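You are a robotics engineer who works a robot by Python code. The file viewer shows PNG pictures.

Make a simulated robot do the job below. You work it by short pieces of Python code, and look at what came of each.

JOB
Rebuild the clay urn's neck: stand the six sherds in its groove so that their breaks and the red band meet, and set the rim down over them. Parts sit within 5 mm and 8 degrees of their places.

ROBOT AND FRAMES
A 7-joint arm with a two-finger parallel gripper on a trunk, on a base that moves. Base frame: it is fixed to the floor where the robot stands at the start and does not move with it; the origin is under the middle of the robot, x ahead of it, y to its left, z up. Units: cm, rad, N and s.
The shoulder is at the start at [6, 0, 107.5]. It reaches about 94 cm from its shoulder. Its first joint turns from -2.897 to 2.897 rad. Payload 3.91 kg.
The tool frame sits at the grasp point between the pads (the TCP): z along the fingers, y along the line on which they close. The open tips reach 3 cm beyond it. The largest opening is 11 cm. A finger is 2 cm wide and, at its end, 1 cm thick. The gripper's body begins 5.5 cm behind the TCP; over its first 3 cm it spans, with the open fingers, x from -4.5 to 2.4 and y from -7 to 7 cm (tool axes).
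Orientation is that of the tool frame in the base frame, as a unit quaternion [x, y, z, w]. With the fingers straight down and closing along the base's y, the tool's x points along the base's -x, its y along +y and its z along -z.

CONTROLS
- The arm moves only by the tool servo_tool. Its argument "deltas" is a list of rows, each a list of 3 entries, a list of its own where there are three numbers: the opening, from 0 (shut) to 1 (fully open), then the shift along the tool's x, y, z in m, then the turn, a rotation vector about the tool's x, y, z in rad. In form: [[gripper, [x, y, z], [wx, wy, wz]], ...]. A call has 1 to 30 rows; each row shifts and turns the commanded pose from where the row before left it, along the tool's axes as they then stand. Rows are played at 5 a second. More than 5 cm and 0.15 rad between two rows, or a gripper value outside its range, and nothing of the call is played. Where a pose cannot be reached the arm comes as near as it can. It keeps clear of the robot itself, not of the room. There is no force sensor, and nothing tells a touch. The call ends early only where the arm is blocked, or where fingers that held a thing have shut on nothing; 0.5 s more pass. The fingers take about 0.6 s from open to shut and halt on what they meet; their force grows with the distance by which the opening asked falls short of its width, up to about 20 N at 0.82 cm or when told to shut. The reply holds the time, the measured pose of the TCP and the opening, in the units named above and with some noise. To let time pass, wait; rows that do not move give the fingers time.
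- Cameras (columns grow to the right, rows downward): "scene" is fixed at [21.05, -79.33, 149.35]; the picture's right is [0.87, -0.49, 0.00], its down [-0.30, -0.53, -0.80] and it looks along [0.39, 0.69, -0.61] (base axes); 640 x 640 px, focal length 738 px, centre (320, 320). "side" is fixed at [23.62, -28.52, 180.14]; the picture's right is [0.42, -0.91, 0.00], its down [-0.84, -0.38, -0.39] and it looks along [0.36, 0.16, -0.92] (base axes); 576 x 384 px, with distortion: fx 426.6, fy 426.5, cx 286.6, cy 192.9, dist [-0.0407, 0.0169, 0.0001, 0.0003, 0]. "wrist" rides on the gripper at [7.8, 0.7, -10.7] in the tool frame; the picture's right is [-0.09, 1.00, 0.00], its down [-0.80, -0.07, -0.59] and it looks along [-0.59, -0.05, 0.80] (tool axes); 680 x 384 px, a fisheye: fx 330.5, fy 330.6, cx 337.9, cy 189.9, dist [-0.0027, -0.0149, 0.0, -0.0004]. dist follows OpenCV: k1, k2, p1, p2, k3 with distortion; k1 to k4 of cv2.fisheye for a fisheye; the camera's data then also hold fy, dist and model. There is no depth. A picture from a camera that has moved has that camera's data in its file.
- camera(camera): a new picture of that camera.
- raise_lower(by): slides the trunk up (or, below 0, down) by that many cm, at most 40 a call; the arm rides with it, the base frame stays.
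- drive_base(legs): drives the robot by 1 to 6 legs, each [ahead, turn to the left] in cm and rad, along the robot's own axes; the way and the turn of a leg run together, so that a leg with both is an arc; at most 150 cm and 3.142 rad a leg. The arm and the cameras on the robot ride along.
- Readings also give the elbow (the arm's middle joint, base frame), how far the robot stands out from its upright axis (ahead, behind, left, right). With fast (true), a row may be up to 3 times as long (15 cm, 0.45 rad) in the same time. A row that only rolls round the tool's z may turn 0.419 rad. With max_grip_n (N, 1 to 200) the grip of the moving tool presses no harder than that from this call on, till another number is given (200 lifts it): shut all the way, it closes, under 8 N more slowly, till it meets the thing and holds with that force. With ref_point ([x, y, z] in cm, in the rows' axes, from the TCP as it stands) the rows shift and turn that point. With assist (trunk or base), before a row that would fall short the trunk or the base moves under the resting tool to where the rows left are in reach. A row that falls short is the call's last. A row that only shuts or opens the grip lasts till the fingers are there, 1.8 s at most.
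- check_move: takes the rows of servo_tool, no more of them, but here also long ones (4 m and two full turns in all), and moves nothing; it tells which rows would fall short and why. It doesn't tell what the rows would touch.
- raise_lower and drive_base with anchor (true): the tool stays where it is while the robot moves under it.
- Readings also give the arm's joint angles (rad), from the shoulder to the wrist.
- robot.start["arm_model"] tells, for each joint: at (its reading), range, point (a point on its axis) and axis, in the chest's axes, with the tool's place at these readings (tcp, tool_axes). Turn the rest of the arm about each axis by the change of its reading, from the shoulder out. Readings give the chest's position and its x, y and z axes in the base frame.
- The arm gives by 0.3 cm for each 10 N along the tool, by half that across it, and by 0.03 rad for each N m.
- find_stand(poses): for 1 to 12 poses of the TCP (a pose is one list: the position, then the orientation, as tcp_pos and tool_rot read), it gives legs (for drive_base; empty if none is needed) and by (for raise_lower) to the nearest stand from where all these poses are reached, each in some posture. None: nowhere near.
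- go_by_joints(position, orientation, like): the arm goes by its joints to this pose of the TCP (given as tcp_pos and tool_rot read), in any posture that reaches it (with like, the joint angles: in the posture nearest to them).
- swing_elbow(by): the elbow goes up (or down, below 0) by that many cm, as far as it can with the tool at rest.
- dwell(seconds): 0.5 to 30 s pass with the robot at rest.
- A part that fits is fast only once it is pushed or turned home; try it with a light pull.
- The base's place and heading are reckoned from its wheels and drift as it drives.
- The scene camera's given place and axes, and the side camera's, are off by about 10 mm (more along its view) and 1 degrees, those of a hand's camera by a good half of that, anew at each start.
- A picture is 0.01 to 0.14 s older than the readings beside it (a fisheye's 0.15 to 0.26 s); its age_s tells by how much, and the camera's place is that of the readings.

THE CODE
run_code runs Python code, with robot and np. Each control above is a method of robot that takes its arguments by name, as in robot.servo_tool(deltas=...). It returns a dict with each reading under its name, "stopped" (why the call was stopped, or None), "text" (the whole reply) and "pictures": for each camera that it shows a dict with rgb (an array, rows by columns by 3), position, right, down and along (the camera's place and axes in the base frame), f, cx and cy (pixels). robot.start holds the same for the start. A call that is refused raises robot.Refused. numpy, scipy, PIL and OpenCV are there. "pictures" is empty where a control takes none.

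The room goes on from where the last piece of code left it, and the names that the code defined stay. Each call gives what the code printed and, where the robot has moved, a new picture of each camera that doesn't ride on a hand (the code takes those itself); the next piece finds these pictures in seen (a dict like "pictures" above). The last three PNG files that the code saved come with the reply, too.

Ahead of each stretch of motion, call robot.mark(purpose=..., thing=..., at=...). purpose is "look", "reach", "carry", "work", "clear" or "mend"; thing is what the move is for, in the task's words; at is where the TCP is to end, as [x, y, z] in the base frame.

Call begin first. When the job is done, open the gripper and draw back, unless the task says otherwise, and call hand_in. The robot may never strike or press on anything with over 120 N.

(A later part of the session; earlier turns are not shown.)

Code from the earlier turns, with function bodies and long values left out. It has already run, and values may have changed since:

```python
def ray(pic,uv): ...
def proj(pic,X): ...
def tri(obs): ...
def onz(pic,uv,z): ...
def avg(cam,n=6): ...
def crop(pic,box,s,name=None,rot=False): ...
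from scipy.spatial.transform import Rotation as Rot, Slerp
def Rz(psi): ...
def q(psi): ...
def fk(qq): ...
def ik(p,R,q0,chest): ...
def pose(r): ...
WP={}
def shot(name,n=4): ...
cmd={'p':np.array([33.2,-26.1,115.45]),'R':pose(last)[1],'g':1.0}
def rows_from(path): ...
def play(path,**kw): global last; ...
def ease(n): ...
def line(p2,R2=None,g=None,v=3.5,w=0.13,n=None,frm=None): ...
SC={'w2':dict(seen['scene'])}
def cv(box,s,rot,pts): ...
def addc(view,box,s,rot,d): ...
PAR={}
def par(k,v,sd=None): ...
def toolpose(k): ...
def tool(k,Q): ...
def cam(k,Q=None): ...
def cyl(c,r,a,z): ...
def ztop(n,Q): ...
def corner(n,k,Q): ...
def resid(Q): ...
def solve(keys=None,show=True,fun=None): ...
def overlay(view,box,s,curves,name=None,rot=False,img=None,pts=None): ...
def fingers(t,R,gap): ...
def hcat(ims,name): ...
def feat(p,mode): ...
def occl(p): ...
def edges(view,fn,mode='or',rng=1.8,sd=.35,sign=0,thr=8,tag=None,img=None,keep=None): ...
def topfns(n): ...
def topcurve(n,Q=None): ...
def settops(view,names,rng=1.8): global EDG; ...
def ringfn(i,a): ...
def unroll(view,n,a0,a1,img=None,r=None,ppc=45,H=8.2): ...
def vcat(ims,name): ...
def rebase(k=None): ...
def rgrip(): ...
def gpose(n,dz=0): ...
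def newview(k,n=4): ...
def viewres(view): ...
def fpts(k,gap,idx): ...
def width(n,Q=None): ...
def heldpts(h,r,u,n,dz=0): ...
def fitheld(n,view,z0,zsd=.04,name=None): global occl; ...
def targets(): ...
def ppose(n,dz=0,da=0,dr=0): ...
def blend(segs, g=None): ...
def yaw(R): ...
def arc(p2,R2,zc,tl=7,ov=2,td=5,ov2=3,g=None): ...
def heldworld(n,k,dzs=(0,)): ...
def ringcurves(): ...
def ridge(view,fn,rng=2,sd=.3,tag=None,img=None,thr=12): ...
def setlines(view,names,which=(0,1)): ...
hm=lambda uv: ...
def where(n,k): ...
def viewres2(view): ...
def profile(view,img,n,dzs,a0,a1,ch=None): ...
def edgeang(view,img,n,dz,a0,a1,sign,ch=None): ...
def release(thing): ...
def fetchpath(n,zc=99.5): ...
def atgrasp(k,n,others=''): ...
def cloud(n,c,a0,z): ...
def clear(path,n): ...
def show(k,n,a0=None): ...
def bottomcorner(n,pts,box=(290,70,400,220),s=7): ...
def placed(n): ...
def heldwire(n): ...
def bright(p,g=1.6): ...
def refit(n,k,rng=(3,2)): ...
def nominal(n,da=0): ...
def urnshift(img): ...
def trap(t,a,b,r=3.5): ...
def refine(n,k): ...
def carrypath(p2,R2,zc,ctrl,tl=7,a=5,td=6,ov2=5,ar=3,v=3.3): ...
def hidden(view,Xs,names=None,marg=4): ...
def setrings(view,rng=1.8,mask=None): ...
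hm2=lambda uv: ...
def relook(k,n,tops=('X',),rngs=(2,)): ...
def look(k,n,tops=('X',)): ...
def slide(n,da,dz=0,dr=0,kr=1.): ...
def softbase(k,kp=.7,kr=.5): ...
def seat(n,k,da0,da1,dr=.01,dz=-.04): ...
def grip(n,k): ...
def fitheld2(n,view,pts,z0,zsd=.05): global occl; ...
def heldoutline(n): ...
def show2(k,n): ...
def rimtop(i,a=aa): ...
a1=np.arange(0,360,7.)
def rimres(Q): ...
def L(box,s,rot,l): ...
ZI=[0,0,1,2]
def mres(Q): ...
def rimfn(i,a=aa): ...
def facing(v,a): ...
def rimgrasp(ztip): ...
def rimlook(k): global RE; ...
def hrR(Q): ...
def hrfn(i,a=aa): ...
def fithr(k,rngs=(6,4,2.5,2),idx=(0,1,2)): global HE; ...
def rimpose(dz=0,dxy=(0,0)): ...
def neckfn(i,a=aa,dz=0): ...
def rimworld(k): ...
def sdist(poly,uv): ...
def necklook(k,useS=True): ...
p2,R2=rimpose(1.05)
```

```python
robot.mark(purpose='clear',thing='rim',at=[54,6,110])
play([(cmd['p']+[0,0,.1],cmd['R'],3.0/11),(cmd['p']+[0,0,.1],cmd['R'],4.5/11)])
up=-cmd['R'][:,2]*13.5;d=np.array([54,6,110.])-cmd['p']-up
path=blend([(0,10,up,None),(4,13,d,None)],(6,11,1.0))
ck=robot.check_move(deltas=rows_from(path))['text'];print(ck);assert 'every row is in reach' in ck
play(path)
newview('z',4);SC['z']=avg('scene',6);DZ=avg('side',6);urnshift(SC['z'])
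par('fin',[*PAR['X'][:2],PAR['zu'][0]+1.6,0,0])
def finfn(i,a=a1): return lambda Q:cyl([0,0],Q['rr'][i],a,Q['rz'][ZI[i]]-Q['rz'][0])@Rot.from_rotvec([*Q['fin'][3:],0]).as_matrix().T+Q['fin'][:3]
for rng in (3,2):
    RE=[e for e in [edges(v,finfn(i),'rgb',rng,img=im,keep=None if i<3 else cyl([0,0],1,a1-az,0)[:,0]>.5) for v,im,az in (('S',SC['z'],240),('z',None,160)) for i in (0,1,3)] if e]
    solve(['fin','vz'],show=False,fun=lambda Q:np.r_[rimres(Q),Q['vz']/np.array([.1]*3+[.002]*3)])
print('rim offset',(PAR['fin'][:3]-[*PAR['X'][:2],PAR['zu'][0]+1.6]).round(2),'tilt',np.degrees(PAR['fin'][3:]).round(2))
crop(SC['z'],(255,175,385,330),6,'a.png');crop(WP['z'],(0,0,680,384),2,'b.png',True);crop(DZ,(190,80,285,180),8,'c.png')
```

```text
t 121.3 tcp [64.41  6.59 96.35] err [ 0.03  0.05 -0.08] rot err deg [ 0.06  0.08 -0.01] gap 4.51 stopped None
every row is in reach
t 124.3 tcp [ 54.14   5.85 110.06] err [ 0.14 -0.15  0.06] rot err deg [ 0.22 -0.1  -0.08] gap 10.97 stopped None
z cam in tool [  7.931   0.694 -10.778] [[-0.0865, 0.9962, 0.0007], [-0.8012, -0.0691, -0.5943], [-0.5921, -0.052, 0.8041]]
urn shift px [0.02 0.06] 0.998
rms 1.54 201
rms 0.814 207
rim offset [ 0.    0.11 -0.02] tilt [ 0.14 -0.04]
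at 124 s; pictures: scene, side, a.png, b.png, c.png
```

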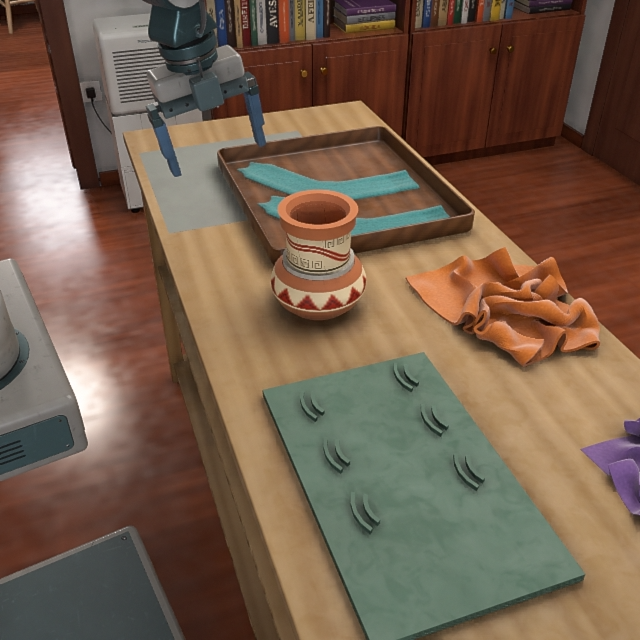

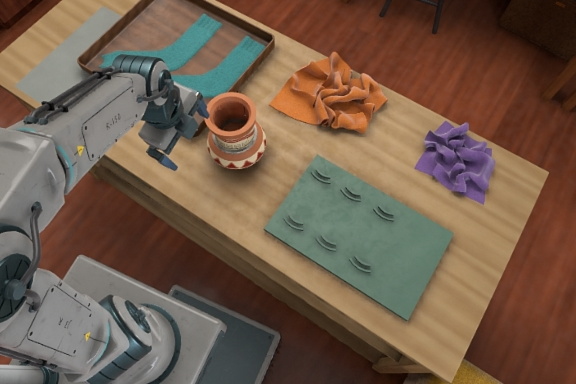

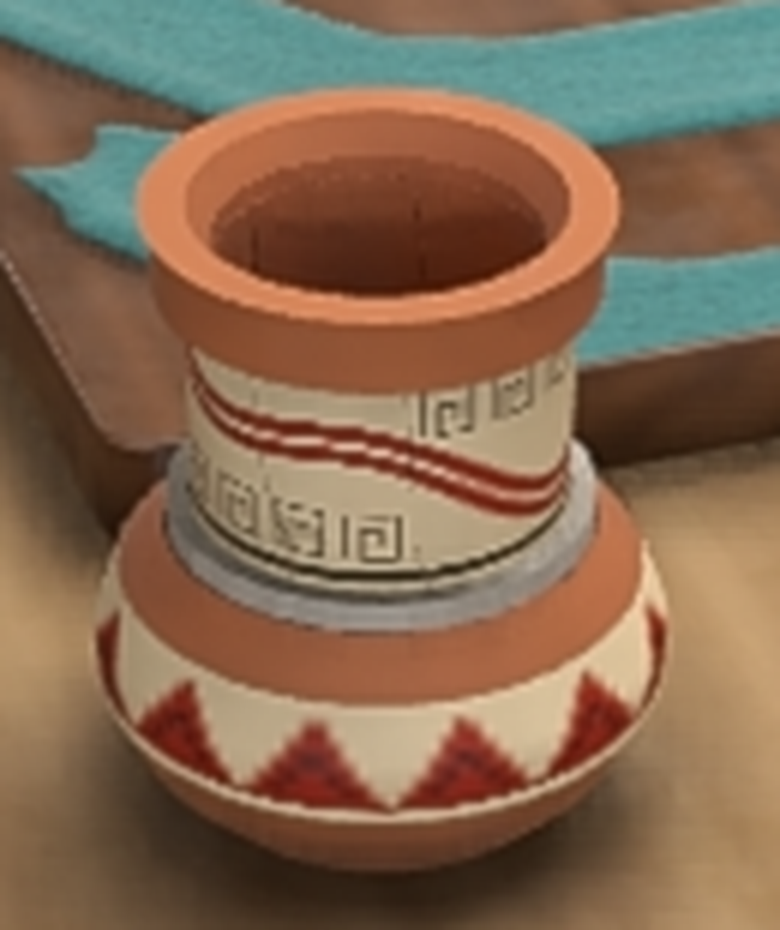

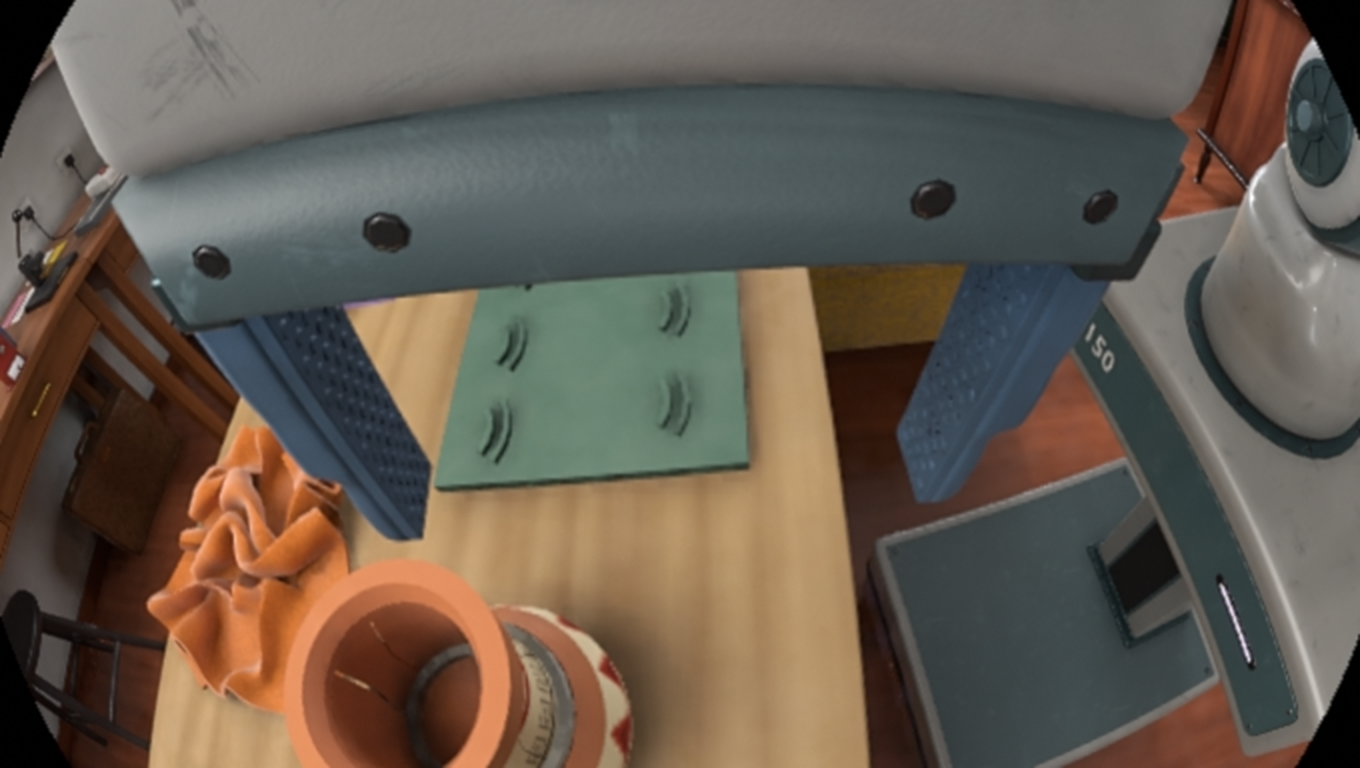

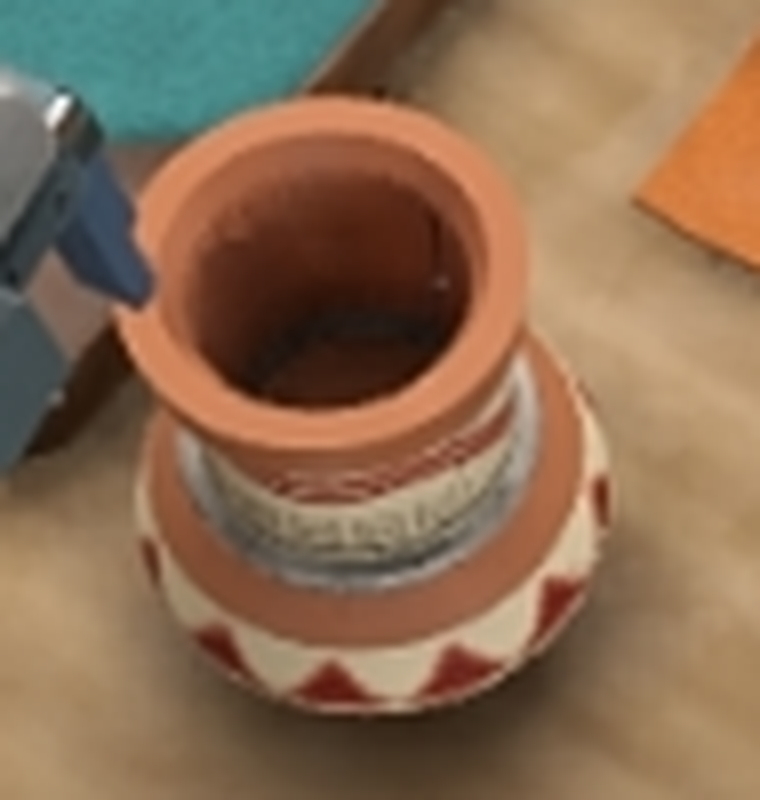

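Request:
hand_in()

```text
Handed in.
```

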